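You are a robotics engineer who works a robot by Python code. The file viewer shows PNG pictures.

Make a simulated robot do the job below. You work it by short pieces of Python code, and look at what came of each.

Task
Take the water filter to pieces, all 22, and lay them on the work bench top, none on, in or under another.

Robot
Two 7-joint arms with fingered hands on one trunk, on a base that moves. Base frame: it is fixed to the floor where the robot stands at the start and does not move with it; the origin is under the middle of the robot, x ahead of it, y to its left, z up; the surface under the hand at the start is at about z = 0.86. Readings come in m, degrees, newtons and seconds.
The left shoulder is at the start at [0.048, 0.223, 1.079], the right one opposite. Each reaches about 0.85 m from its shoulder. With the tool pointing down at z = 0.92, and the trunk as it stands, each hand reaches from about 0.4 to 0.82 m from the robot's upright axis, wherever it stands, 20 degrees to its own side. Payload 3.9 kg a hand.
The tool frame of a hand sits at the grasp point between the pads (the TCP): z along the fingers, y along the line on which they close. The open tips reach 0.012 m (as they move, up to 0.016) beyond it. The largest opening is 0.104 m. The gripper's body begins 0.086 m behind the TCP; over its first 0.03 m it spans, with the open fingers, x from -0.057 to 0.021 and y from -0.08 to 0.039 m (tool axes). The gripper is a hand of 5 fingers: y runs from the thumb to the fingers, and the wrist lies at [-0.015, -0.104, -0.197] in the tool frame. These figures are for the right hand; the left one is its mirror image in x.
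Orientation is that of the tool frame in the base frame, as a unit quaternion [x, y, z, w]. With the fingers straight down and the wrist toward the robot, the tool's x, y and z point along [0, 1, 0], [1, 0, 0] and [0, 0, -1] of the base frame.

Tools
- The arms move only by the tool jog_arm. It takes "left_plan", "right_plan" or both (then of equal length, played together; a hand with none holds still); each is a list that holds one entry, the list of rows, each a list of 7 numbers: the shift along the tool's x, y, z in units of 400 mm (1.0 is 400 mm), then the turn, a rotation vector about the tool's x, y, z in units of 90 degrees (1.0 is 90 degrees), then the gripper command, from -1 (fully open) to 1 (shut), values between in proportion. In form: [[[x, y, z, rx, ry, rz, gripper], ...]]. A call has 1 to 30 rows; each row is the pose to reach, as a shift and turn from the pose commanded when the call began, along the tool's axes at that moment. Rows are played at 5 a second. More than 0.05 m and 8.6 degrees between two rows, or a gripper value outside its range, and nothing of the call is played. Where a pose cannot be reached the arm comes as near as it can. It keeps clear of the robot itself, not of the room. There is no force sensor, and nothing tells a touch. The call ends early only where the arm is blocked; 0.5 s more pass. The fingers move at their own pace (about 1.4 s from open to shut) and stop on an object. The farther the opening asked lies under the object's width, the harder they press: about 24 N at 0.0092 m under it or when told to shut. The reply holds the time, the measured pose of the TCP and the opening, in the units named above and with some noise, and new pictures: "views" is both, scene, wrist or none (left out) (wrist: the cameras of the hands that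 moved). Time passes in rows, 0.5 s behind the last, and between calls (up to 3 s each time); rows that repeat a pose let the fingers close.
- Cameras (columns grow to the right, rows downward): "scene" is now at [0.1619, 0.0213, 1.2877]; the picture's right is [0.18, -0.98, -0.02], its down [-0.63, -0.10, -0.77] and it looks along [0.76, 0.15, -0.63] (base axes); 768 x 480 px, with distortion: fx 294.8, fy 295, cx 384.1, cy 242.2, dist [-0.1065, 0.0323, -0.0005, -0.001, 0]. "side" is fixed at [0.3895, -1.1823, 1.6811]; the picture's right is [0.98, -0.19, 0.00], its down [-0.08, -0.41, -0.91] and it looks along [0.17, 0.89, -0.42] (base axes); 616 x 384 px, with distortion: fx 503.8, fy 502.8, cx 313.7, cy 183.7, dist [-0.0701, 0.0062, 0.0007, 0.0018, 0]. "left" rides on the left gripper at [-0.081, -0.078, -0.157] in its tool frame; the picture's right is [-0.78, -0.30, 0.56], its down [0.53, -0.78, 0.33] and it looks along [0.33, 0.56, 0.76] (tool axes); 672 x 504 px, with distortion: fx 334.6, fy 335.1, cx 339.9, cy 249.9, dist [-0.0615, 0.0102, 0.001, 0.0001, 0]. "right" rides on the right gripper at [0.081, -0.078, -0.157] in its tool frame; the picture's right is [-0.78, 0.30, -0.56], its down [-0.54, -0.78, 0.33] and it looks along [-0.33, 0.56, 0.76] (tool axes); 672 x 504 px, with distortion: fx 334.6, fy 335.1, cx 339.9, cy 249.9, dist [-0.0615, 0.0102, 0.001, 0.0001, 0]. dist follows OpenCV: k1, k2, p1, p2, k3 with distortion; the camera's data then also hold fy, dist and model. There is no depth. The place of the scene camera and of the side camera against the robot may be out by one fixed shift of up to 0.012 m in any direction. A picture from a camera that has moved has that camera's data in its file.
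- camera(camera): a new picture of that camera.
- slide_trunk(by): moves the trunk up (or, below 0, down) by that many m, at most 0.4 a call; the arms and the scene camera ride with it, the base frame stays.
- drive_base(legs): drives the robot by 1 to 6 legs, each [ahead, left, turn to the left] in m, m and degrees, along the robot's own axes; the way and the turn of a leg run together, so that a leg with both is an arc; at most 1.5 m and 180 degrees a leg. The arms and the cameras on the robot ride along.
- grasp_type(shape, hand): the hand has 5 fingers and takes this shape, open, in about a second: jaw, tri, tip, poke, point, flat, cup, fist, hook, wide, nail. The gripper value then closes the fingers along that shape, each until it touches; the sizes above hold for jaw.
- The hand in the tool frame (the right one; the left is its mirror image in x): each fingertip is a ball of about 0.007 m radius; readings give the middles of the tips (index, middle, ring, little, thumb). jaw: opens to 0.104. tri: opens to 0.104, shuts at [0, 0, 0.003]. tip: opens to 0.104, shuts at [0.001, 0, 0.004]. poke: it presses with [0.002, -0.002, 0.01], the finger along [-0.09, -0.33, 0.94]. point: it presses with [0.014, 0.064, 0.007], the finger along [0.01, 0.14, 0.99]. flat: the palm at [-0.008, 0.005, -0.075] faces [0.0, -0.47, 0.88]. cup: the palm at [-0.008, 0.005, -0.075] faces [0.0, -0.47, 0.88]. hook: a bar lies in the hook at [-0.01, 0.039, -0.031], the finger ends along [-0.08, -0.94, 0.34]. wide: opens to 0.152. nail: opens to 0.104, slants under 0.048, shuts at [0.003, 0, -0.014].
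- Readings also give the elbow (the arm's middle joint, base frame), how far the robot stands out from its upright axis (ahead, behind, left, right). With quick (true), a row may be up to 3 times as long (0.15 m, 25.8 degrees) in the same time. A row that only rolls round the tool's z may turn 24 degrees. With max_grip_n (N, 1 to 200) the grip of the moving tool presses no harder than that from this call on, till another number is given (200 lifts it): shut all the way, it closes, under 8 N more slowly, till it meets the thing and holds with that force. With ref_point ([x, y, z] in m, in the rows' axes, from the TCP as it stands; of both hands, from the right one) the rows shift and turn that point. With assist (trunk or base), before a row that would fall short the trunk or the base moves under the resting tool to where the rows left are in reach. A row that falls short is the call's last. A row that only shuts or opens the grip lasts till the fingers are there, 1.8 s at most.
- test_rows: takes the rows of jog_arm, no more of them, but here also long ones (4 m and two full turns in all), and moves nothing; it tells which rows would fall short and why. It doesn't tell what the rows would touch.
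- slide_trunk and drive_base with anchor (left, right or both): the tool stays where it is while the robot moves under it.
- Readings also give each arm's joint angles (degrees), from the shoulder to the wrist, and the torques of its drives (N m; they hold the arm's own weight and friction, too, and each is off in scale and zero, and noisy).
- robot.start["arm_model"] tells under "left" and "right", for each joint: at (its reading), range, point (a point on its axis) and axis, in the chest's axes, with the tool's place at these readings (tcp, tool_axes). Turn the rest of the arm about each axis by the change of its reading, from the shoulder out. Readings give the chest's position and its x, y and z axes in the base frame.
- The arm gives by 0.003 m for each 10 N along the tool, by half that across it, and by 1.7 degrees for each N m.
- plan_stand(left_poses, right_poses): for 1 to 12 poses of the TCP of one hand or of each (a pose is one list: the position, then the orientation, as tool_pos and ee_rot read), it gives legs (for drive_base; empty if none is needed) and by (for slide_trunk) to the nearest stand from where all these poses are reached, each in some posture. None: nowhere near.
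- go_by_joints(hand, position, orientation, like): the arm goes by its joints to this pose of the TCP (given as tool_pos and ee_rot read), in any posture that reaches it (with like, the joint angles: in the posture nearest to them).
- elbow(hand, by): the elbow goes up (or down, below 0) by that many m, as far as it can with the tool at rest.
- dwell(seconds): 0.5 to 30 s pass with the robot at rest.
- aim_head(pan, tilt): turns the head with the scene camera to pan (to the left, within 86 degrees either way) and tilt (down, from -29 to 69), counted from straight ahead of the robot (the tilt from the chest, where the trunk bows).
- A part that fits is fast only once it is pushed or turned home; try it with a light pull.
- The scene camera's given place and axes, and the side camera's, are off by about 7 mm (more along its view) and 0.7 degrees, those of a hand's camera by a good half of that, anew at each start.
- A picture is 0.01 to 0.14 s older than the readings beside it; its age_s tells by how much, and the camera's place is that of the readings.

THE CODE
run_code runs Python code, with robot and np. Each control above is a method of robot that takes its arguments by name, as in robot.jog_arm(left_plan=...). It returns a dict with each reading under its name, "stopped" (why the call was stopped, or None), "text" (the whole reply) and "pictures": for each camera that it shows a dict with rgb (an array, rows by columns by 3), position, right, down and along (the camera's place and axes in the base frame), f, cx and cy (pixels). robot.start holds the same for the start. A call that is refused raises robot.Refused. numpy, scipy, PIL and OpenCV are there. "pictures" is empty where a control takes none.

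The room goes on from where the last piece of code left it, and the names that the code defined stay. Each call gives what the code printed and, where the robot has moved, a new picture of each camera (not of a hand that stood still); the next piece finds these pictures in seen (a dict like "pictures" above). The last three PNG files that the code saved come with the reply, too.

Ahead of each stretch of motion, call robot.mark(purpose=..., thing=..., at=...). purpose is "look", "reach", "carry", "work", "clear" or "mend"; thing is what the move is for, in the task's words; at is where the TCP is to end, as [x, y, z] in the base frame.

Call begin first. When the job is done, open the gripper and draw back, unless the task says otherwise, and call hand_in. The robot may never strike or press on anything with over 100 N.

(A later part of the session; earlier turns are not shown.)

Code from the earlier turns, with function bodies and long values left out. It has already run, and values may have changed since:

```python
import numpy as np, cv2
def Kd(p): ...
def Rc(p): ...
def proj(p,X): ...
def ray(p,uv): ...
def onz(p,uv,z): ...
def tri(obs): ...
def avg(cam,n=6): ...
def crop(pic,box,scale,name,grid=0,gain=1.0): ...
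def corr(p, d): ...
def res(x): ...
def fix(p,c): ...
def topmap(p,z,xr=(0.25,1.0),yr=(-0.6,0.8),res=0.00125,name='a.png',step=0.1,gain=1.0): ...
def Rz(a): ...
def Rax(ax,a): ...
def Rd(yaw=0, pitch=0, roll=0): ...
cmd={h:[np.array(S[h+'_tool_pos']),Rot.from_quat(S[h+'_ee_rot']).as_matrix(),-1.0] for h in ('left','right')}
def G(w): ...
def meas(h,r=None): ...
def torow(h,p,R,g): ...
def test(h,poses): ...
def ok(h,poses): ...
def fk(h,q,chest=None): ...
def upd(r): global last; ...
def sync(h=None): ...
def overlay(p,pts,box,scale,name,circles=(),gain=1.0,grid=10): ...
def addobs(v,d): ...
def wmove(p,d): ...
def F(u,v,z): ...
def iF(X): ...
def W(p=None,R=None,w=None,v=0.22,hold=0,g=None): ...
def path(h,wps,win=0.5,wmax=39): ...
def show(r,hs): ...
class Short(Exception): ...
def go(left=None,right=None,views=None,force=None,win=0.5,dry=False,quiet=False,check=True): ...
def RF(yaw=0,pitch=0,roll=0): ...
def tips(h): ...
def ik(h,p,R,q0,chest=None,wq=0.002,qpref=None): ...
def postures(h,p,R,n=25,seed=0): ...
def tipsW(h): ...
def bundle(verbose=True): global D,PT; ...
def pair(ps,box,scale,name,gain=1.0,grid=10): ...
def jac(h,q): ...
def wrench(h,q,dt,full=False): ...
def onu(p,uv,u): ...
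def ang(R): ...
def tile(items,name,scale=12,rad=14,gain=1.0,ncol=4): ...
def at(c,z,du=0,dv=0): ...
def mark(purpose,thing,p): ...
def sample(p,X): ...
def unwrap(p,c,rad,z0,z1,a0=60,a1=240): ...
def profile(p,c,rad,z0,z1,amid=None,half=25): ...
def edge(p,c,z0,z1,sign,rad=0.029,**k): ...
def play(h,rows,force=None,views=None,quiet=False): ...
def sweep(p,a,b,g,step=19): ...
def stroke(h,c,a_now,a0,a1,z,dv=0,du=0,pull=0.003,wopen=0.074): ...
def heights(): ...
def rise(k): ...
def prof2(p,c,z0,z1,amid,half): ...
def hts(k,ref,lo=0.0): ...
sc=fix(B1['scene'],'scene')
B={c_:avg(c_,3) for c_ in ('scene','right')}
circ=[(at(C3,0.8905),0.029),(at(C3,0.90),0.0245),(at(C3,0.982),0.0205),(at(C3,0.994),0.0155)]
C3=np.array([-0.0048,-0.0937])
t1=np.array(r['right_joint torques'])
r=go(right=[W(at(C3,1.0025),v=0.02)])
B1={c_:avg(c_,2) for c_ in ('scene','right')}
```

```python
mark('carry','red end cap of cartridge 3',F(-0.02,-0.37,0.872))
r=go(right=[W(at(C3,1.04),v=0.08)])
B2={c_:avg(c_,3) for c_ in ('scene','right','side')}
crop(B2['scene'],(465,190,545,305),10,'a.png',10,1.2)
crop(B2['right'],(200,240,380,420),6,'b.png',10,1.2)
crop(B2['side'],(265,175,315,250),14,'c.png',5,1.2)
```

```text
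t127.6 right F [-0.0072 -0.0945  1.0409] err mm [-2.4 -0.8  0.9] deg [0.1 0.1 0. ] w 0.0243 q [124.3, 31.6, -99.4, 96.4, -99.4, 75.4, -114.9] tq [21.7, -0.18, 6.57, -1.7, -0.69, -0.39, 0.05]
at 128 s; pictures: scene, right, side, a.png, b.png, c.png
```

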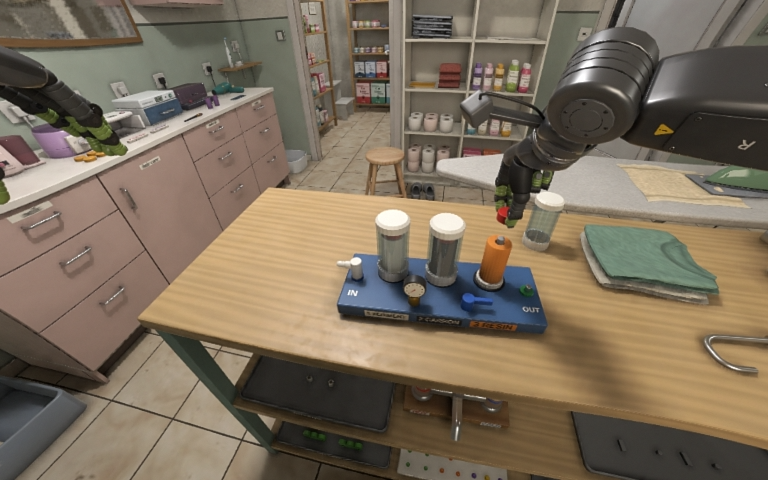

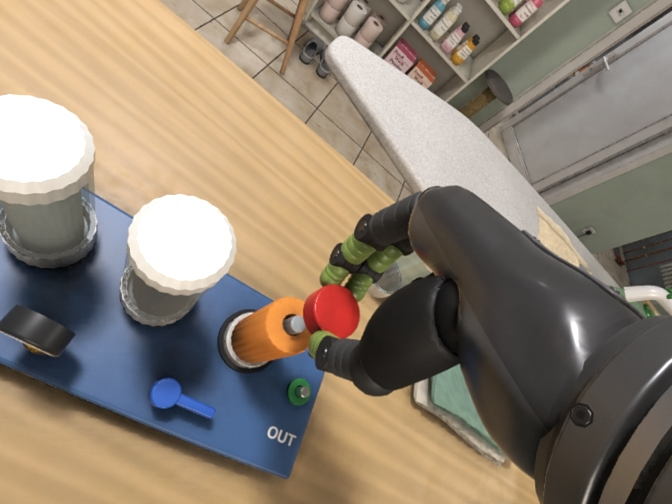

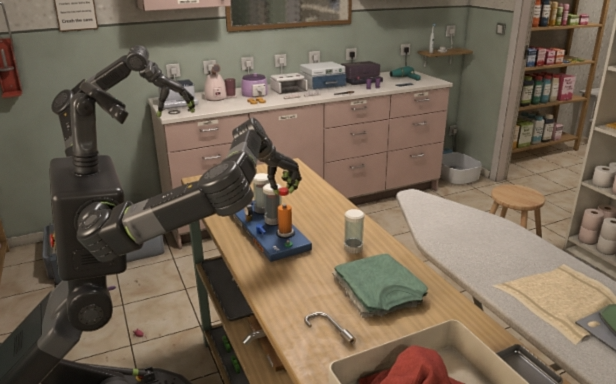

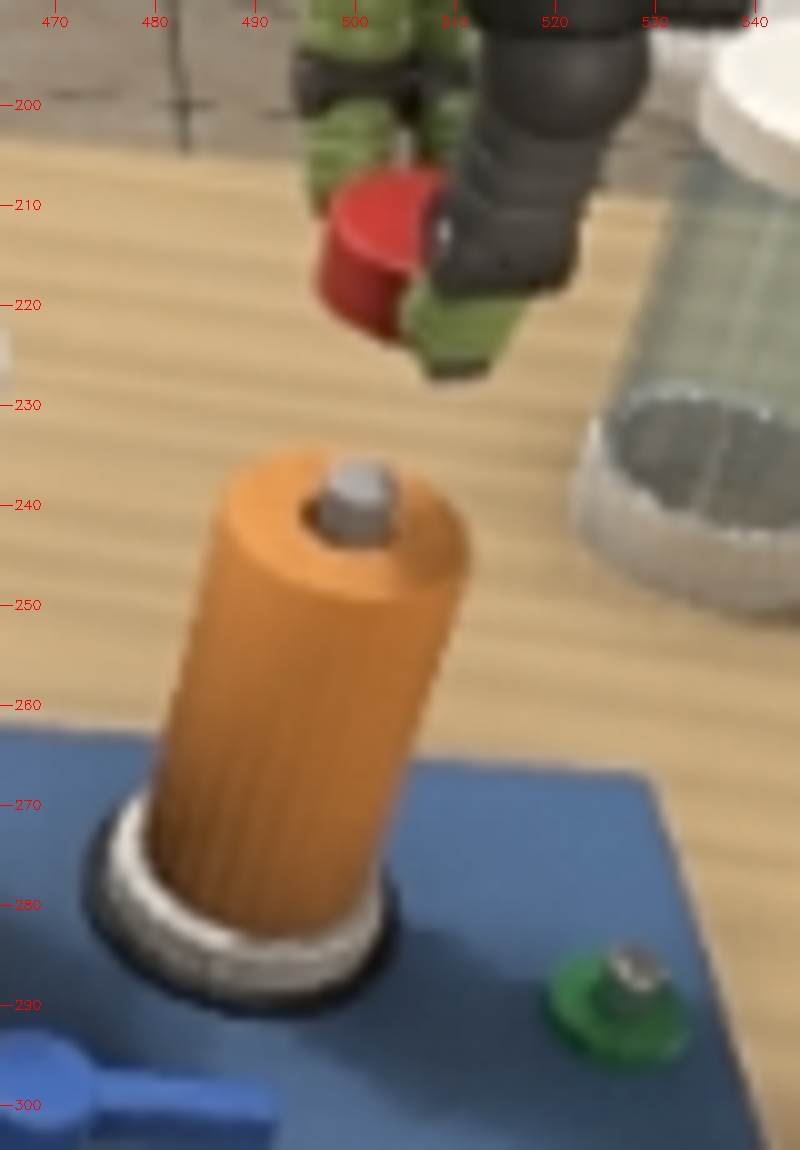

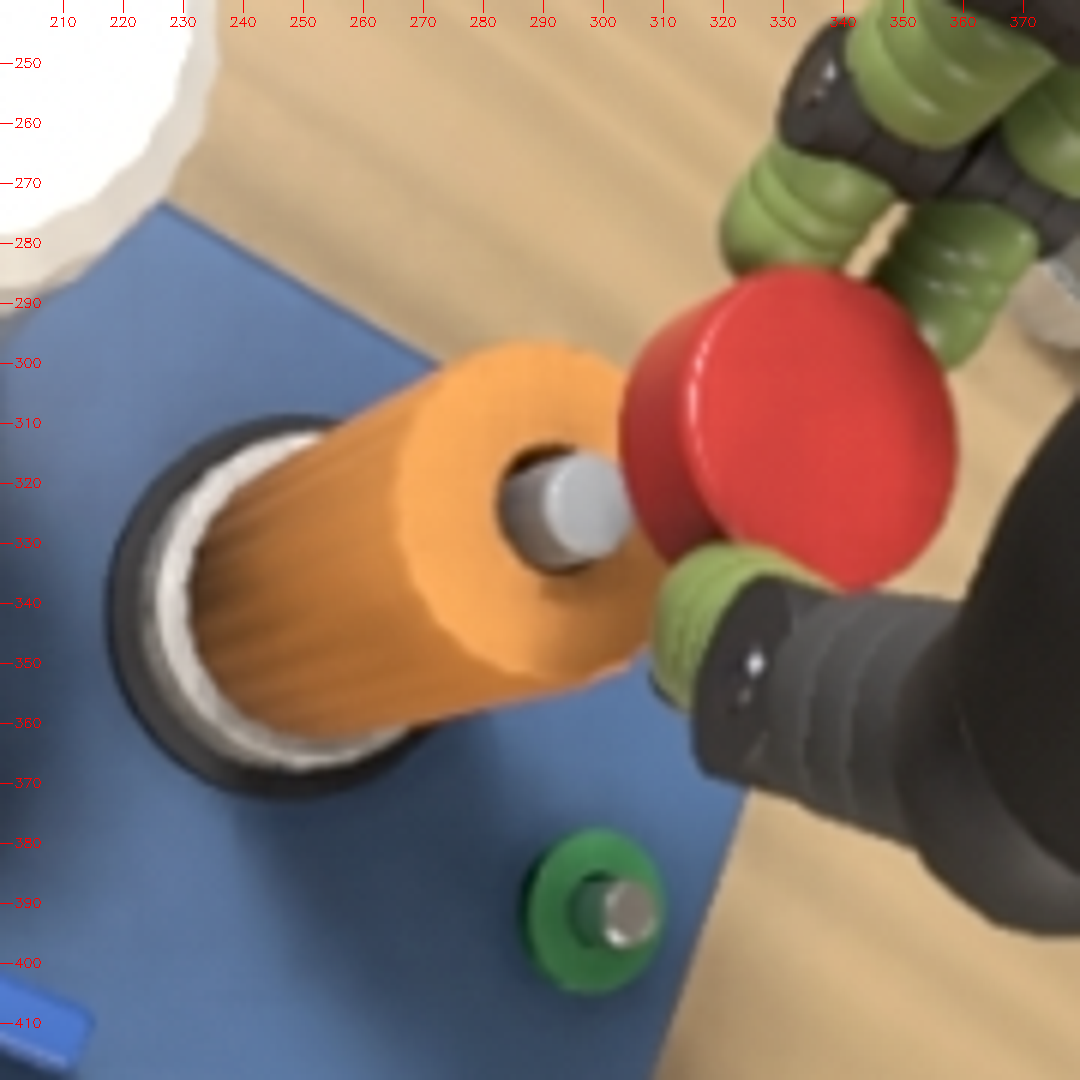

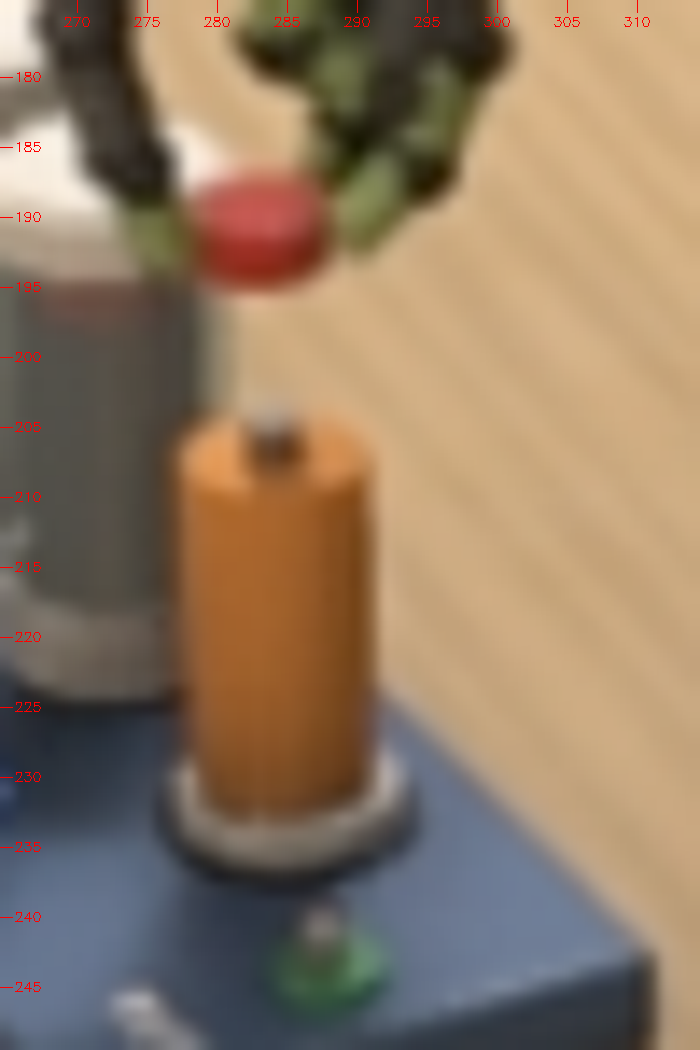

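```python
def setdown(h,thing,via,p,R,wopen,up=0.05,slow=0.035,views=None):
    mark('carry',thing,p)
    r=go(**{h:via+[W(p+[0,0,slow],R),W(p,v=0.05)]},views=views)
    mark('clear',thing,p+[0,0,up])
    return r
r=setdown('right','red end cap of cartridge 3',[W(F(-0.02,-0.24,1.02))],F(-0.04,-0.37,0.871),RF(0),0.045)
print(tips('right')[[0,1,4]])
go(right=[W(w=0.046,hold=0.45),W(F(-0.04,-0.365,0.91),v=0.15)],quiet=True)
mark('reach','cartridge 3',at(C3,0.968))
r=go(right=[W(F(-0.02,-0.24,1.01),w=0.062),W(at(C3,1.025,0.001,-0.012)),W(at(C3,1.0,0.001),v=0.1),W(at(C3,0.970,0.001),v=0.08)])
B={c_:avg(c_,2) for c_ in ('scene','right')}
crop(B['right'],(200,220,400,420),4,'a.png',10,1.2)
```

```text
t130.9 right F [-0.0424 -0.3688  0.8718] err mm [-2.4  1.2  0.8] deg [ 0.1 -0.1  0. ] w 0.0243 q [106.2, 71.8, -106.6, 103.3, -110.5, 50.9, -141.9] tq [14.64, -1.3, 5.93, 0.67, -0.31, -0.56, -0.01]
[[-0.0238 -0.36    0.8686]
 [-0.0229 -0.3762  0.869 ]
 [-0.0625 -0.3692  0.869 ]]
t137.8 right F [-0.0047 -0.092   0.9709] err mm [-0.9  1.7  0.9] deg [0.1 0.1 0. ] w 0.0604 q [112.4, 32.5, -99.3, 100.0, -111.1, 72.3, -109.5] tq [22.51, -0.19, 6.16, -0.27, -0.84, -0.28, 0.09]
at 138 s; pictures: scene, right, side, a.png
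```

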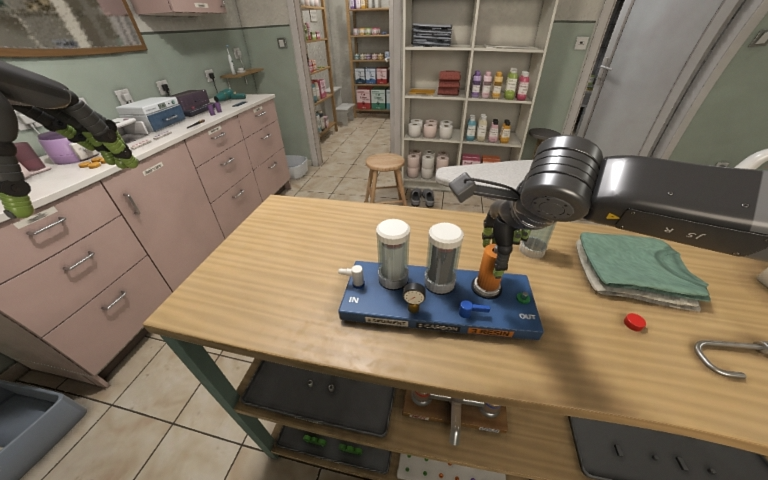

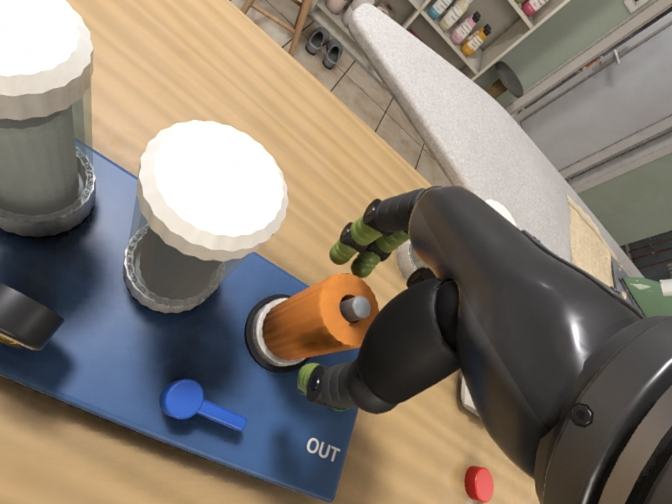

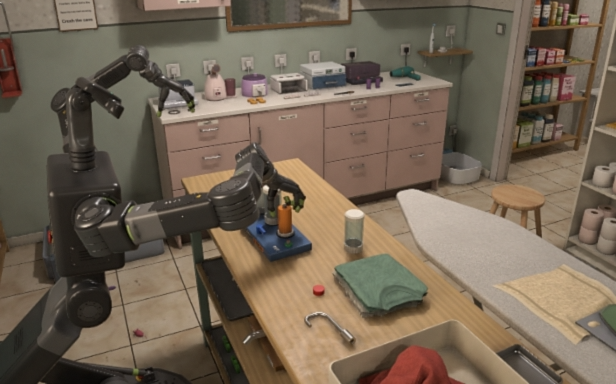

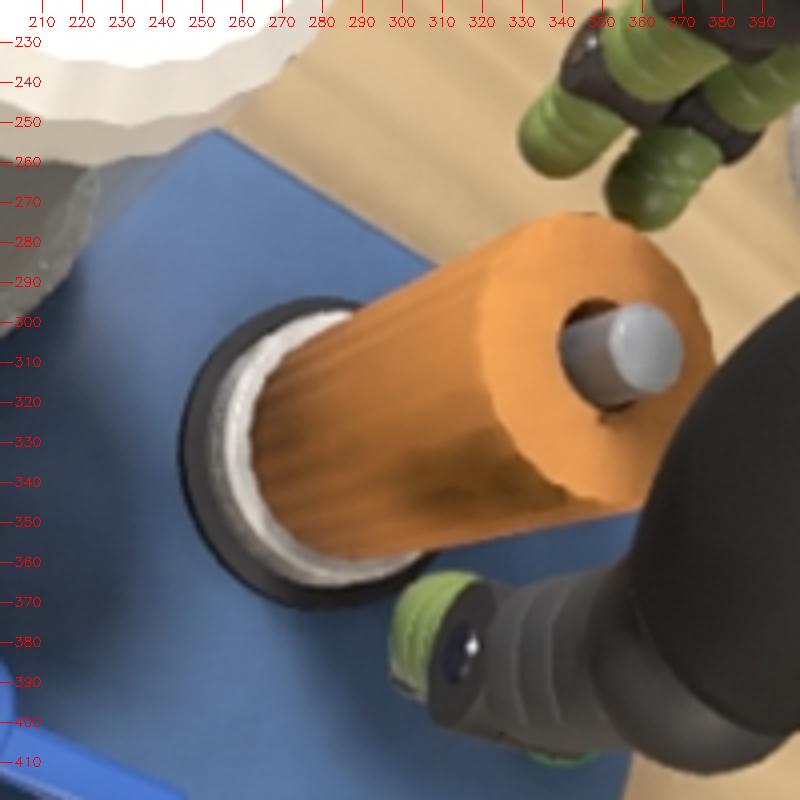

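```python
r=go(right=[W(at(C3,0.970,0.001,-0.0012),g=1,hold=0.6)],force=12,win=0.2); t1=np.array(r['right_joint torques'])
mark('work','cartridge 3',at(C3,1.08))
r=go(right=[W(at(C3,0.985,0.001,-0.001),v=0.03)])
print(wrench('right',r['right_joint angles'],np.array(r['right_joint torques'])-t1))
B1={c_:avg(c_,2) for c_ in ('scene','right')}
pair([B['scene'],B1['scene']],(460,215,530,315),9,'a.png')
pair([B['right'],B1['right']],(200,220,400,420),3.4,'b.png',grid=20)
```

```text
t140.1 right F [-0.0043 -0.095   0.971 ] err mm [-0.5 -0.1  1. ] deg [0.1 0.1 0. ] w 0.0318 q [112.5, 32.9, -99.2, 100.1, -110.9, 72.3, -109.9] tq [22.5, -0.47, 6.42, -0.14, -0.87, -0.43, 0.08]
t141.3 right F [-0.0042 -0.0948  0.985 ] err mm [-0.4 -0.1  0. ] deg [0.1 0.1 0. ] w 0.0317 q [113.7, 32.7, -98.3, 99.3, -109.2, 73.4, -111.0] tq [22.51, -0.71, 6.47, -1.17, -0.73, -0.34, 0.02]
(array([ 2.6,  0.5, -0.6]), array([-0.02,  0.23, -0.05,  0.44, -0.5 , -0.33,  0.1 ]))
at 141 s; pictures: scene, right, side, a.png, b.png
```

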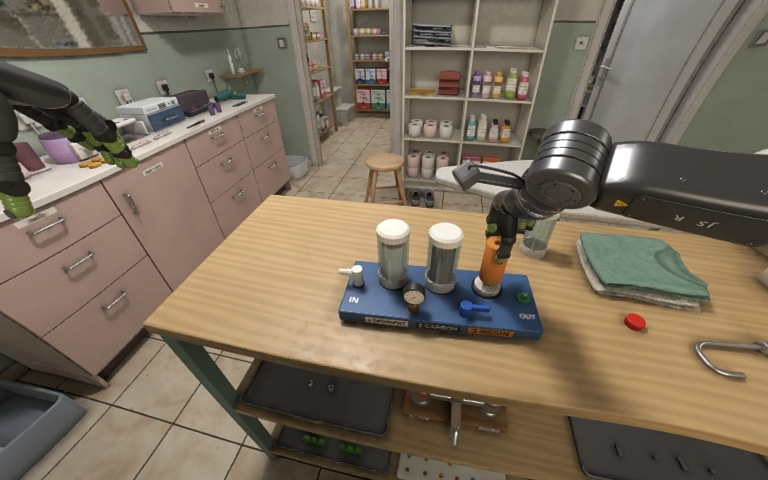

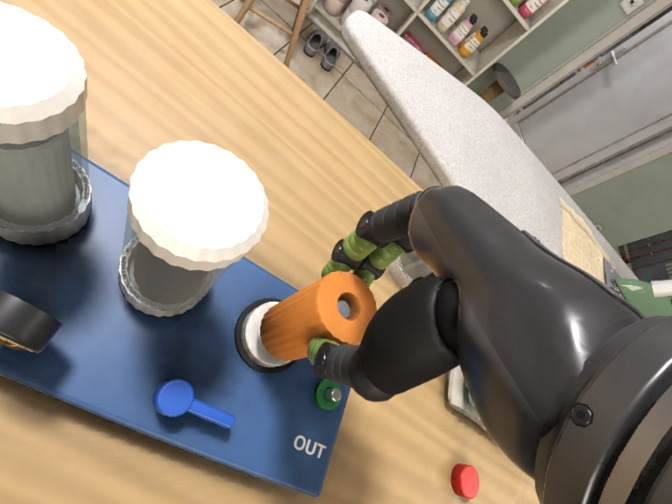

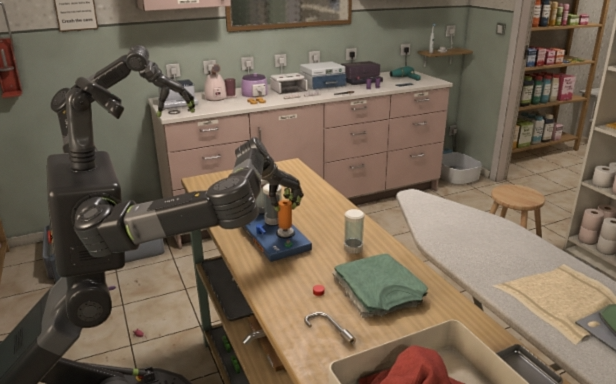

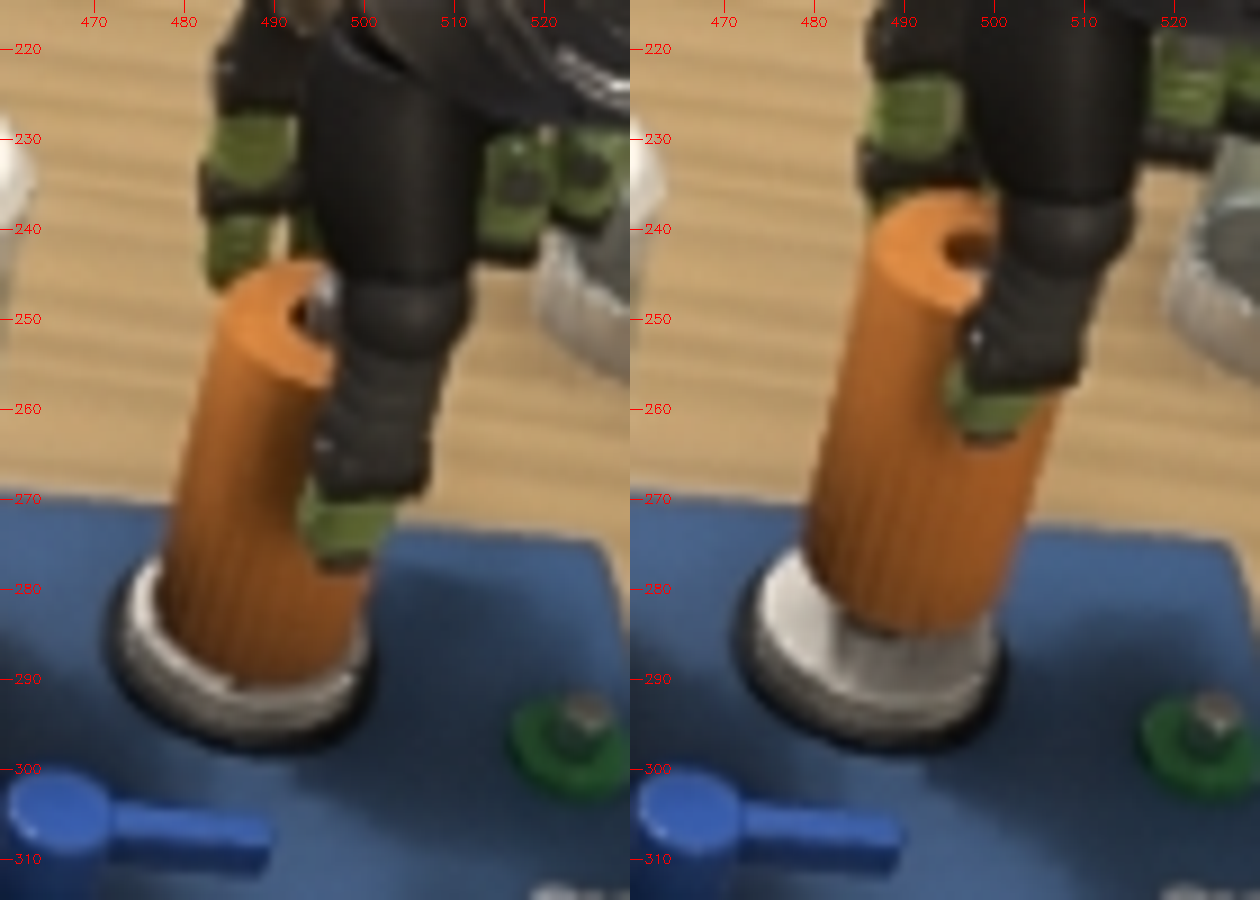

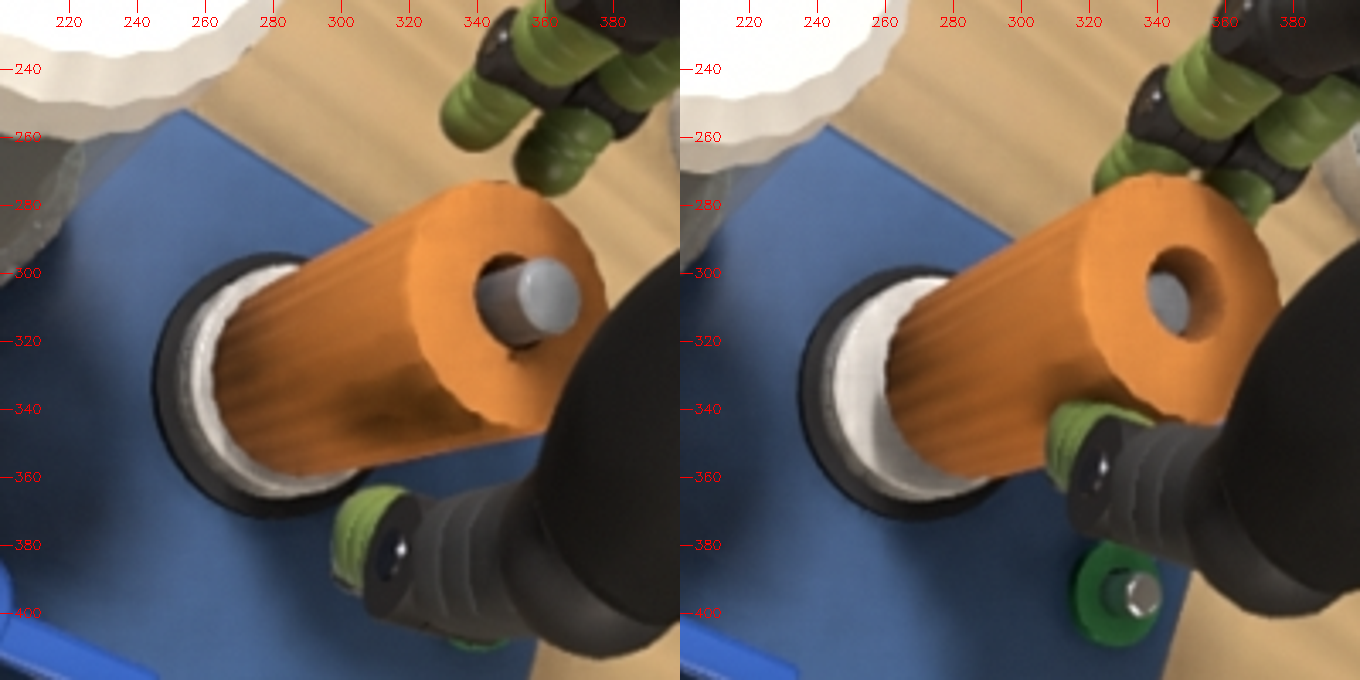

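```python
mark('carry','cartridge 3',F(0.16,-0.12,0.93))
r=go(right=[W(at(C3,1.085,0.001,-0.001),v=0.1),W(F(0.09,-0.11,1.075)),W(F(0.16,-0.125,0.96))])
B2={c_:avg(c_,4) for c_ in ('scene','right','side')}
p,_=meas('right')
circ=[(at(C3,0.8905),0.029),(at(C3,0.899),0.0235),(at(C3,0.990),0.006),(p-[0,0,0.072],0.0195)]
overlay(fix(B2['scene'],'scene'),[],(455,215,545,315),11,'a.png',circ,1.2)
overlay(fix(B2['side'],'side'),[],(265,185,345,255),14,'b.png',circ,1.2)
```

```text
t144.4 right F [ 0.1609 -0.1265  0.9591] err mm [ 0.9 -1.5 -0.9] deg [0.1 0.1 0. ] w 0.0316 q [103.6, 15.4, -95.0, 48.6, -103.1, 61.3, -144.0] tq [27.5, -0.82, 4.58, 0.11, -0.51, -1.04, 0.13]
at 144 s; pictures: scene, right, side, a.png, b.png
```

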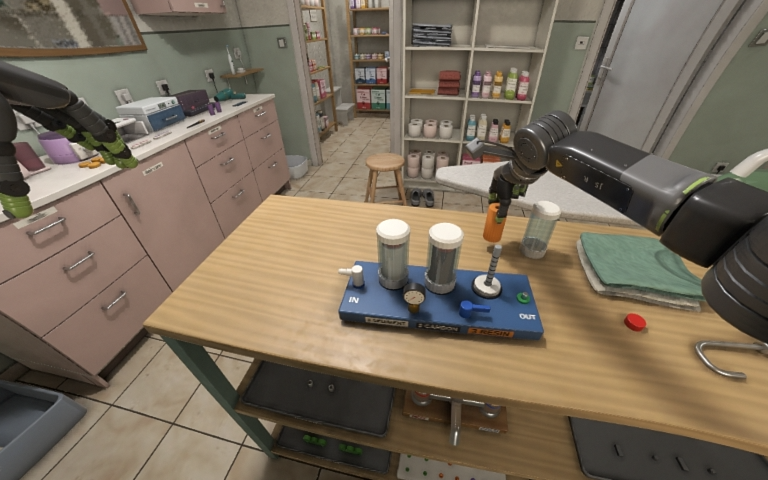

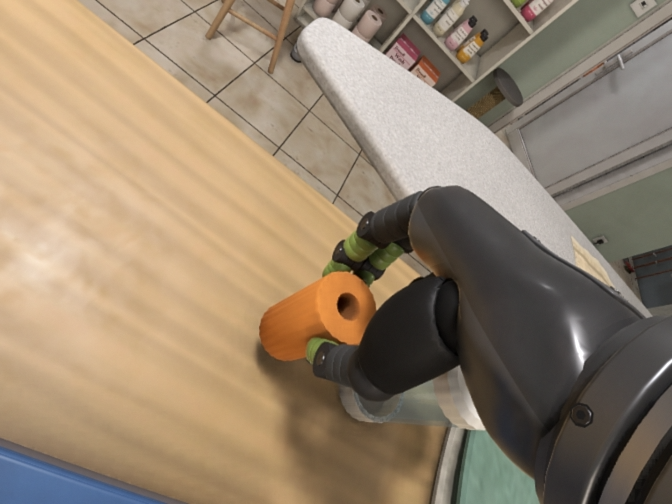

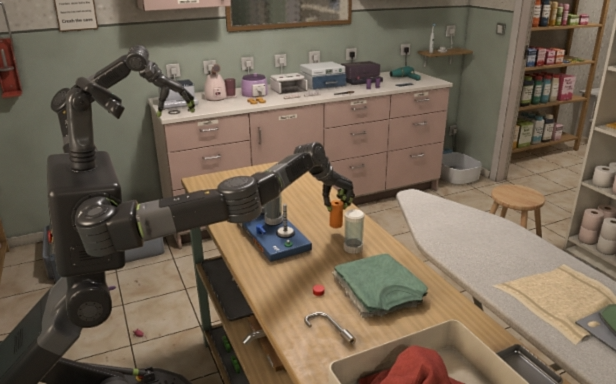

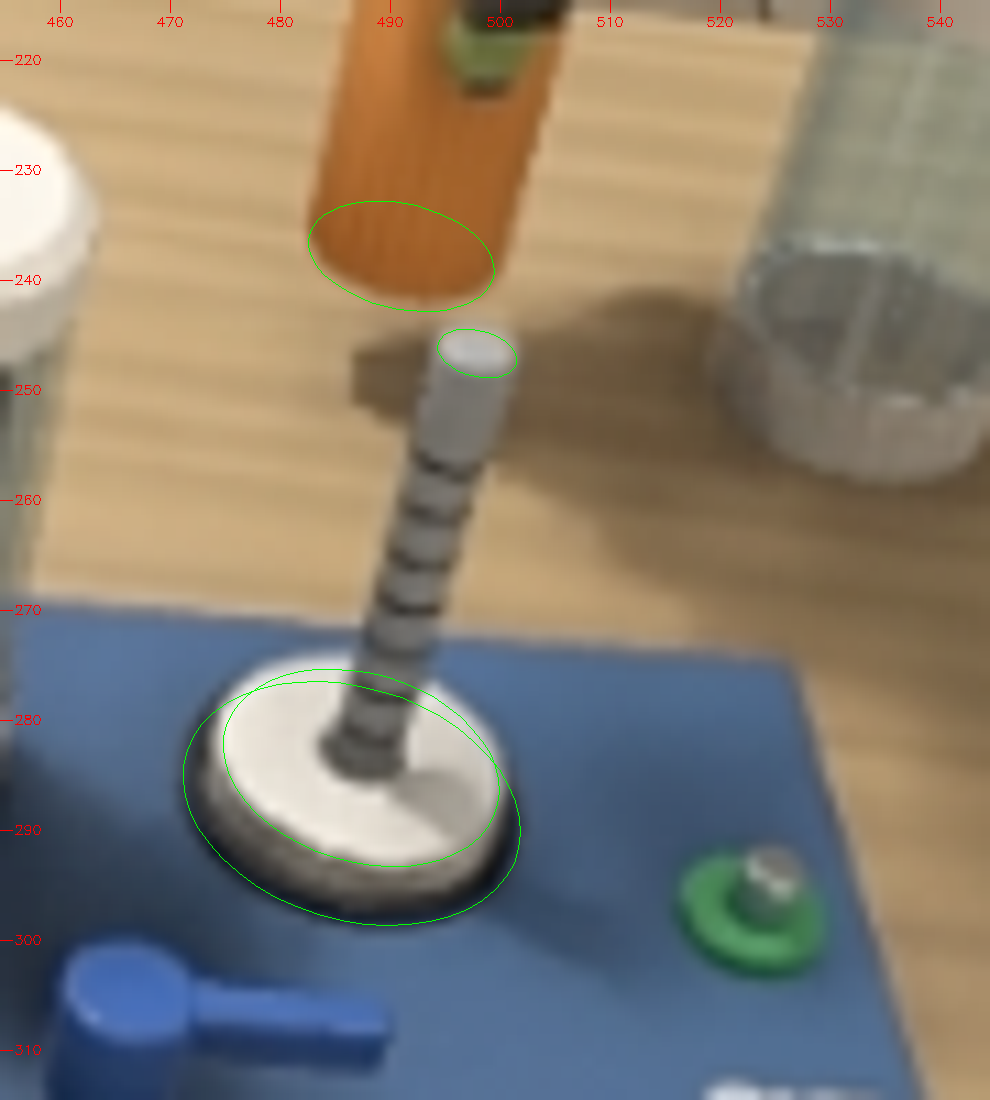

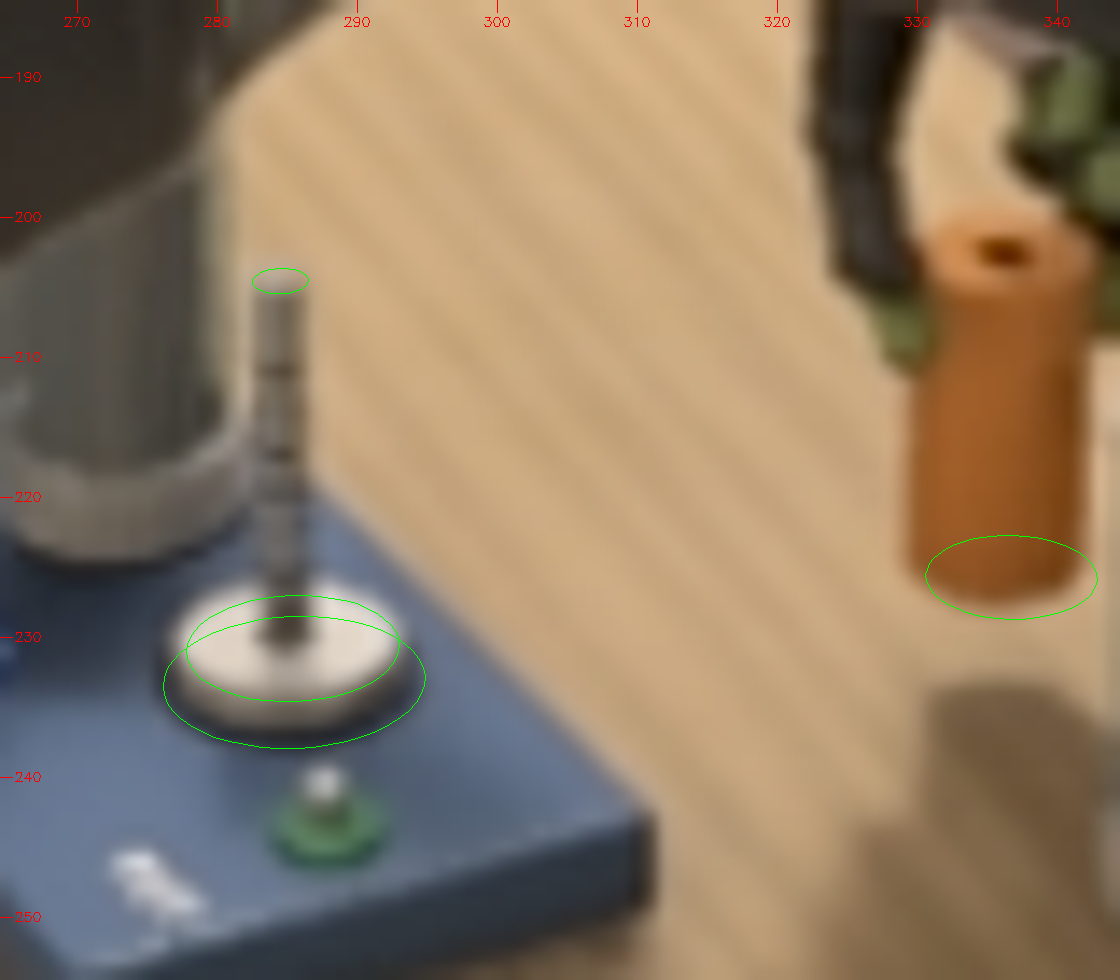

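```python
r=go(right=[W(F(0.16,-0.125,0.9285),v=0.05)])
mark('clear','cartridge 3',F(0.155,-0.125,1.0))
go(right=[W(w=0.06,hold=0.5),W(F(0.158,-0.125,0.99),v=0.14)],quiet=True)
mark('reach','core rod of column 3',at(C3,0.962,0,-0.003))
wp=[W(F(0.11,-0.125,1.045),RF(0,0,8)),W(F(0.0,-0.16,1.04),RF(0,0,42),w=0.036),W(at(C3,0.985,0,-0.055),RF(0,0,70)),W(at(C3,0.968,0,-0.028),RF(0,0,76),v=0.08)]
go(right=wp+[W(at(C3,0.962)),W(at(C3,1.02)),W(F(-0.06,-0.27,1.0),RF(0,0,38)),W(F(-0.14,-0.36,0.91),RF(0,0,-14)),W(F(-0.14,-0.36,0.872))],dry=True)
```

```text
t146.0 right F [ 0.1593 -0.1256  0.9293] err mm [-0.7 -0.6  0.8] deg [0.1 0.1 0. ] w 0.0316 q [101.2, 16.1, -96.1, 50.2, -104.9, 58.8, -141.8] tq [28.06, -0.68, 4.98, -0.36, -0.39, -0.89, 0.03]
29 rows; ok
at 149 s; pictures: scene, right, side
```

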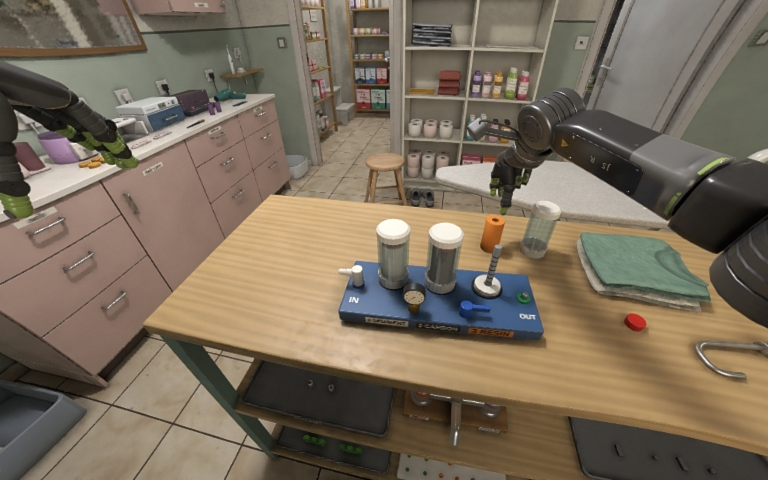

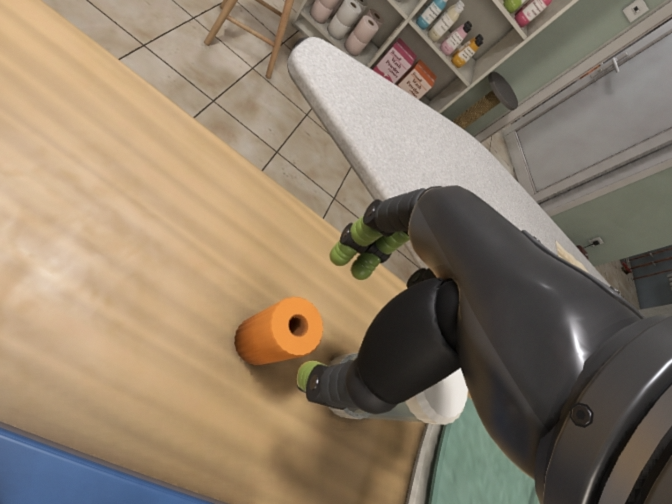

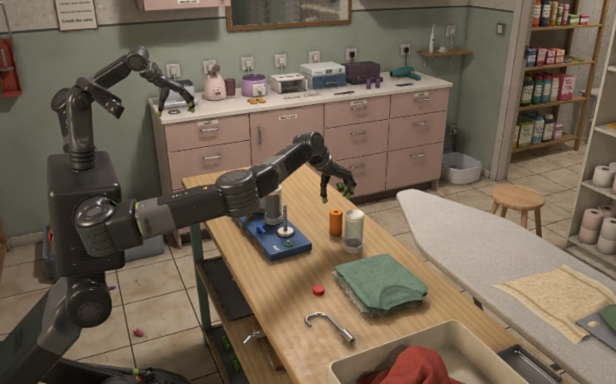

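```python
r=go(right=wp)
B={c_:avg(c_,3) for c_ in ('scene','right')}
rod=[at(C3,z) for z in np.arange(0.90,0.991,0.01)]
overlay(fix(B['right'],'right'),rod+list(tipsW('right')[[0,1,4]]),(220,220,420,420),5,'a.png',[(at(C3,0.99),0.006),(at(C3,0.901),0.024)])
overlay(fix(B['scene'],'scene'),rod+list(tipsW('right')[[0,1,4]]),(465,225,555,315),11,'b.png')
```

```text
t152.3 right F [-0.0057 -0.1217  0.9679] err mm [-0.9 -0.  -0.1] deg [0.1 0.2 0.1] w 0.036 q [64.1, 56.9, -64.3, 97.7, -51.5, 20.6, -155.4] tq [18.47, 2.53, 6.99, 2.17, 0.35, -0.94, 0.02]
at 152 s; pictures: scene, right, side, a.png, b.png
```

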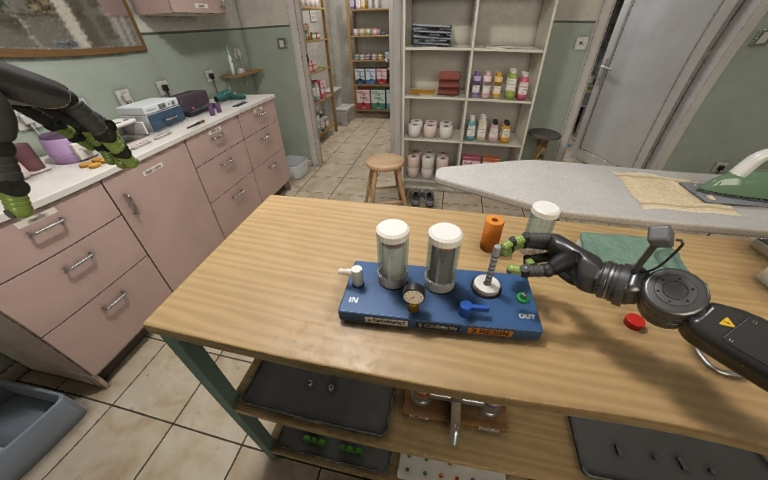

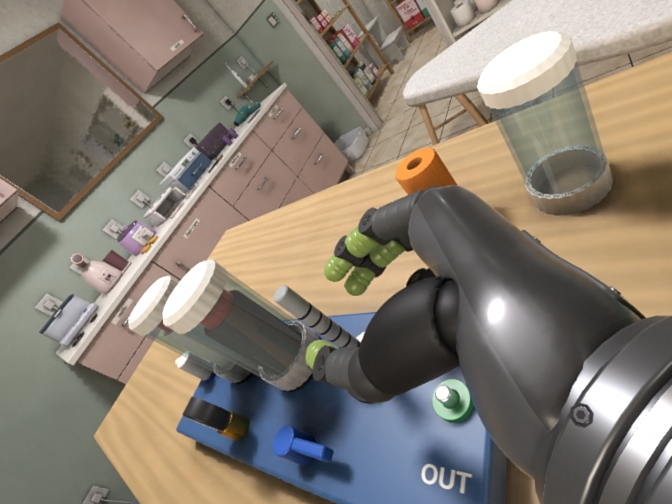

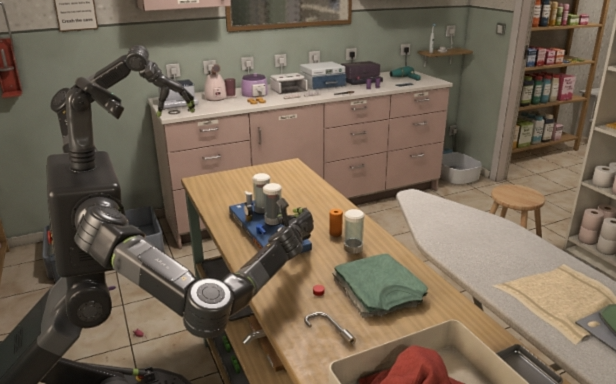

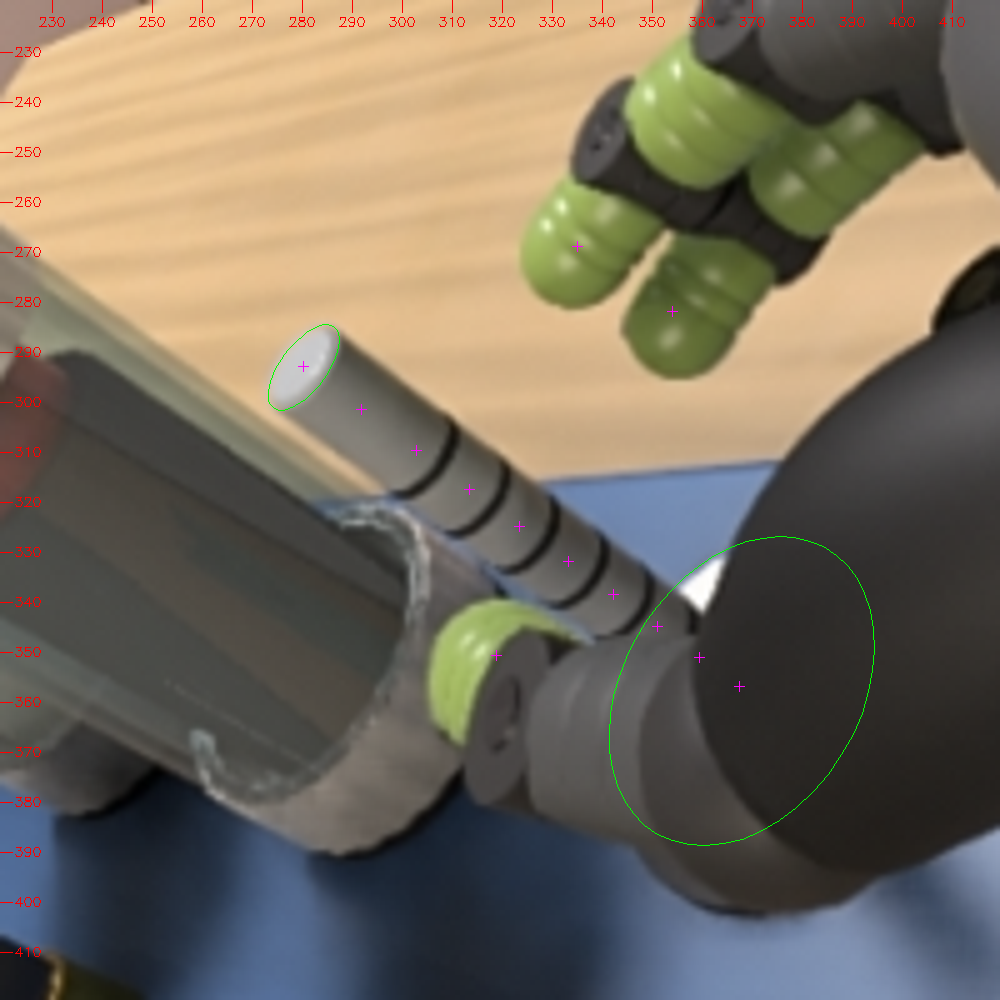

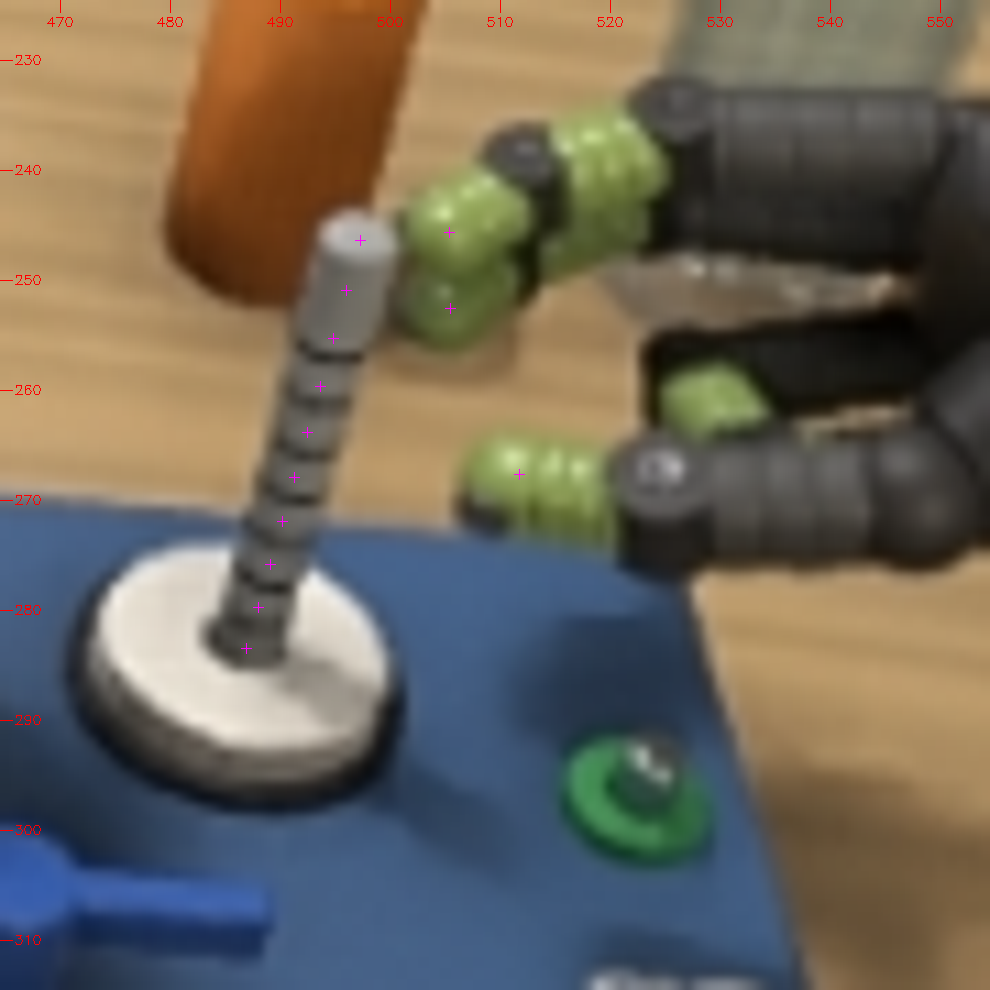

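```python
r=go(right=[W(at(C3,0.956,0.0005,-0.002),v=0.06)],quiet=True)
r=play('right',[(cmd['right'][0],cmd['right'][1],1.0)],force=12); t1=np.array(r['right_joint torques']); print(r['right_fingertips'])
B0={c_:avg(c_,2) for c_ in ('scene','right')}
mark('work','core rod of column 3',at(C3,0.99))
r=go(right=[W(at(C3,0.966,0.0005,-0.002),v=0.02)])
print(wrench('right',r['right_joint angles'],np.array(r['right_joint torques'])-t1),r['right_fingertips'])
B1={c_:avg(c_,2) for c_ in ('scene','right')}
pair([B0['scene'],B1['scene']],(460,215,530,315),9,'a.png')
pair([B0['right'],B1['right']],(230,220,430,420),3.4,'b.png',grid=20)
```

```text
t155.0 right F [-0.0043 -0.0972  0.9577] err mm [ 0.  -1.5  1.7] deg [ 0.   0.2 -0.2] w 0.0083 q [66.6, 54.7, -69.6, 98.3, -52.9, 16.2, -153.9] tq [18.39, 2.08, 6.72, 2.14, 0.23, -0.93, -0.02]
[[0.0089, 0.0064, 0.0041], [-0.0087, 0.0101, 0.0041], [-0.0251, -0.0068, -0.0555], [-0.0371, -0.0076, -0.0619], [-0.0001, -0.0174, 0.0028]]
t156.3 right F [-0.0056 -0.095   0.9667] err mm [-1.3  0.7  0.7] deg [-0.1  0.1 -0.2] w 0.0074 q [68.5, 55.2, -70.8, 99.0, -53.8, 15.9, -151.8] tq [19.01, 2.61, 6.63, 2.77, 0.31, -0.95, 0.06]
(array([-2.5, -1.4,  1.2]), array([-0.34, -0.08,  0.42, -0.08,  0.03,  0.2 , -0.07])) [[0.0077, 0.0072, 0.0042], [-0.0088, 0.0088, 0.0029], [-0.0249, -0.0063, -0.0648], [-0.0362, -0.0061, -0.0686], [-0.0007, -0.0132, 0.0036]]
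at 156 s; pictures: scene, right, side, a.png, b.png
```

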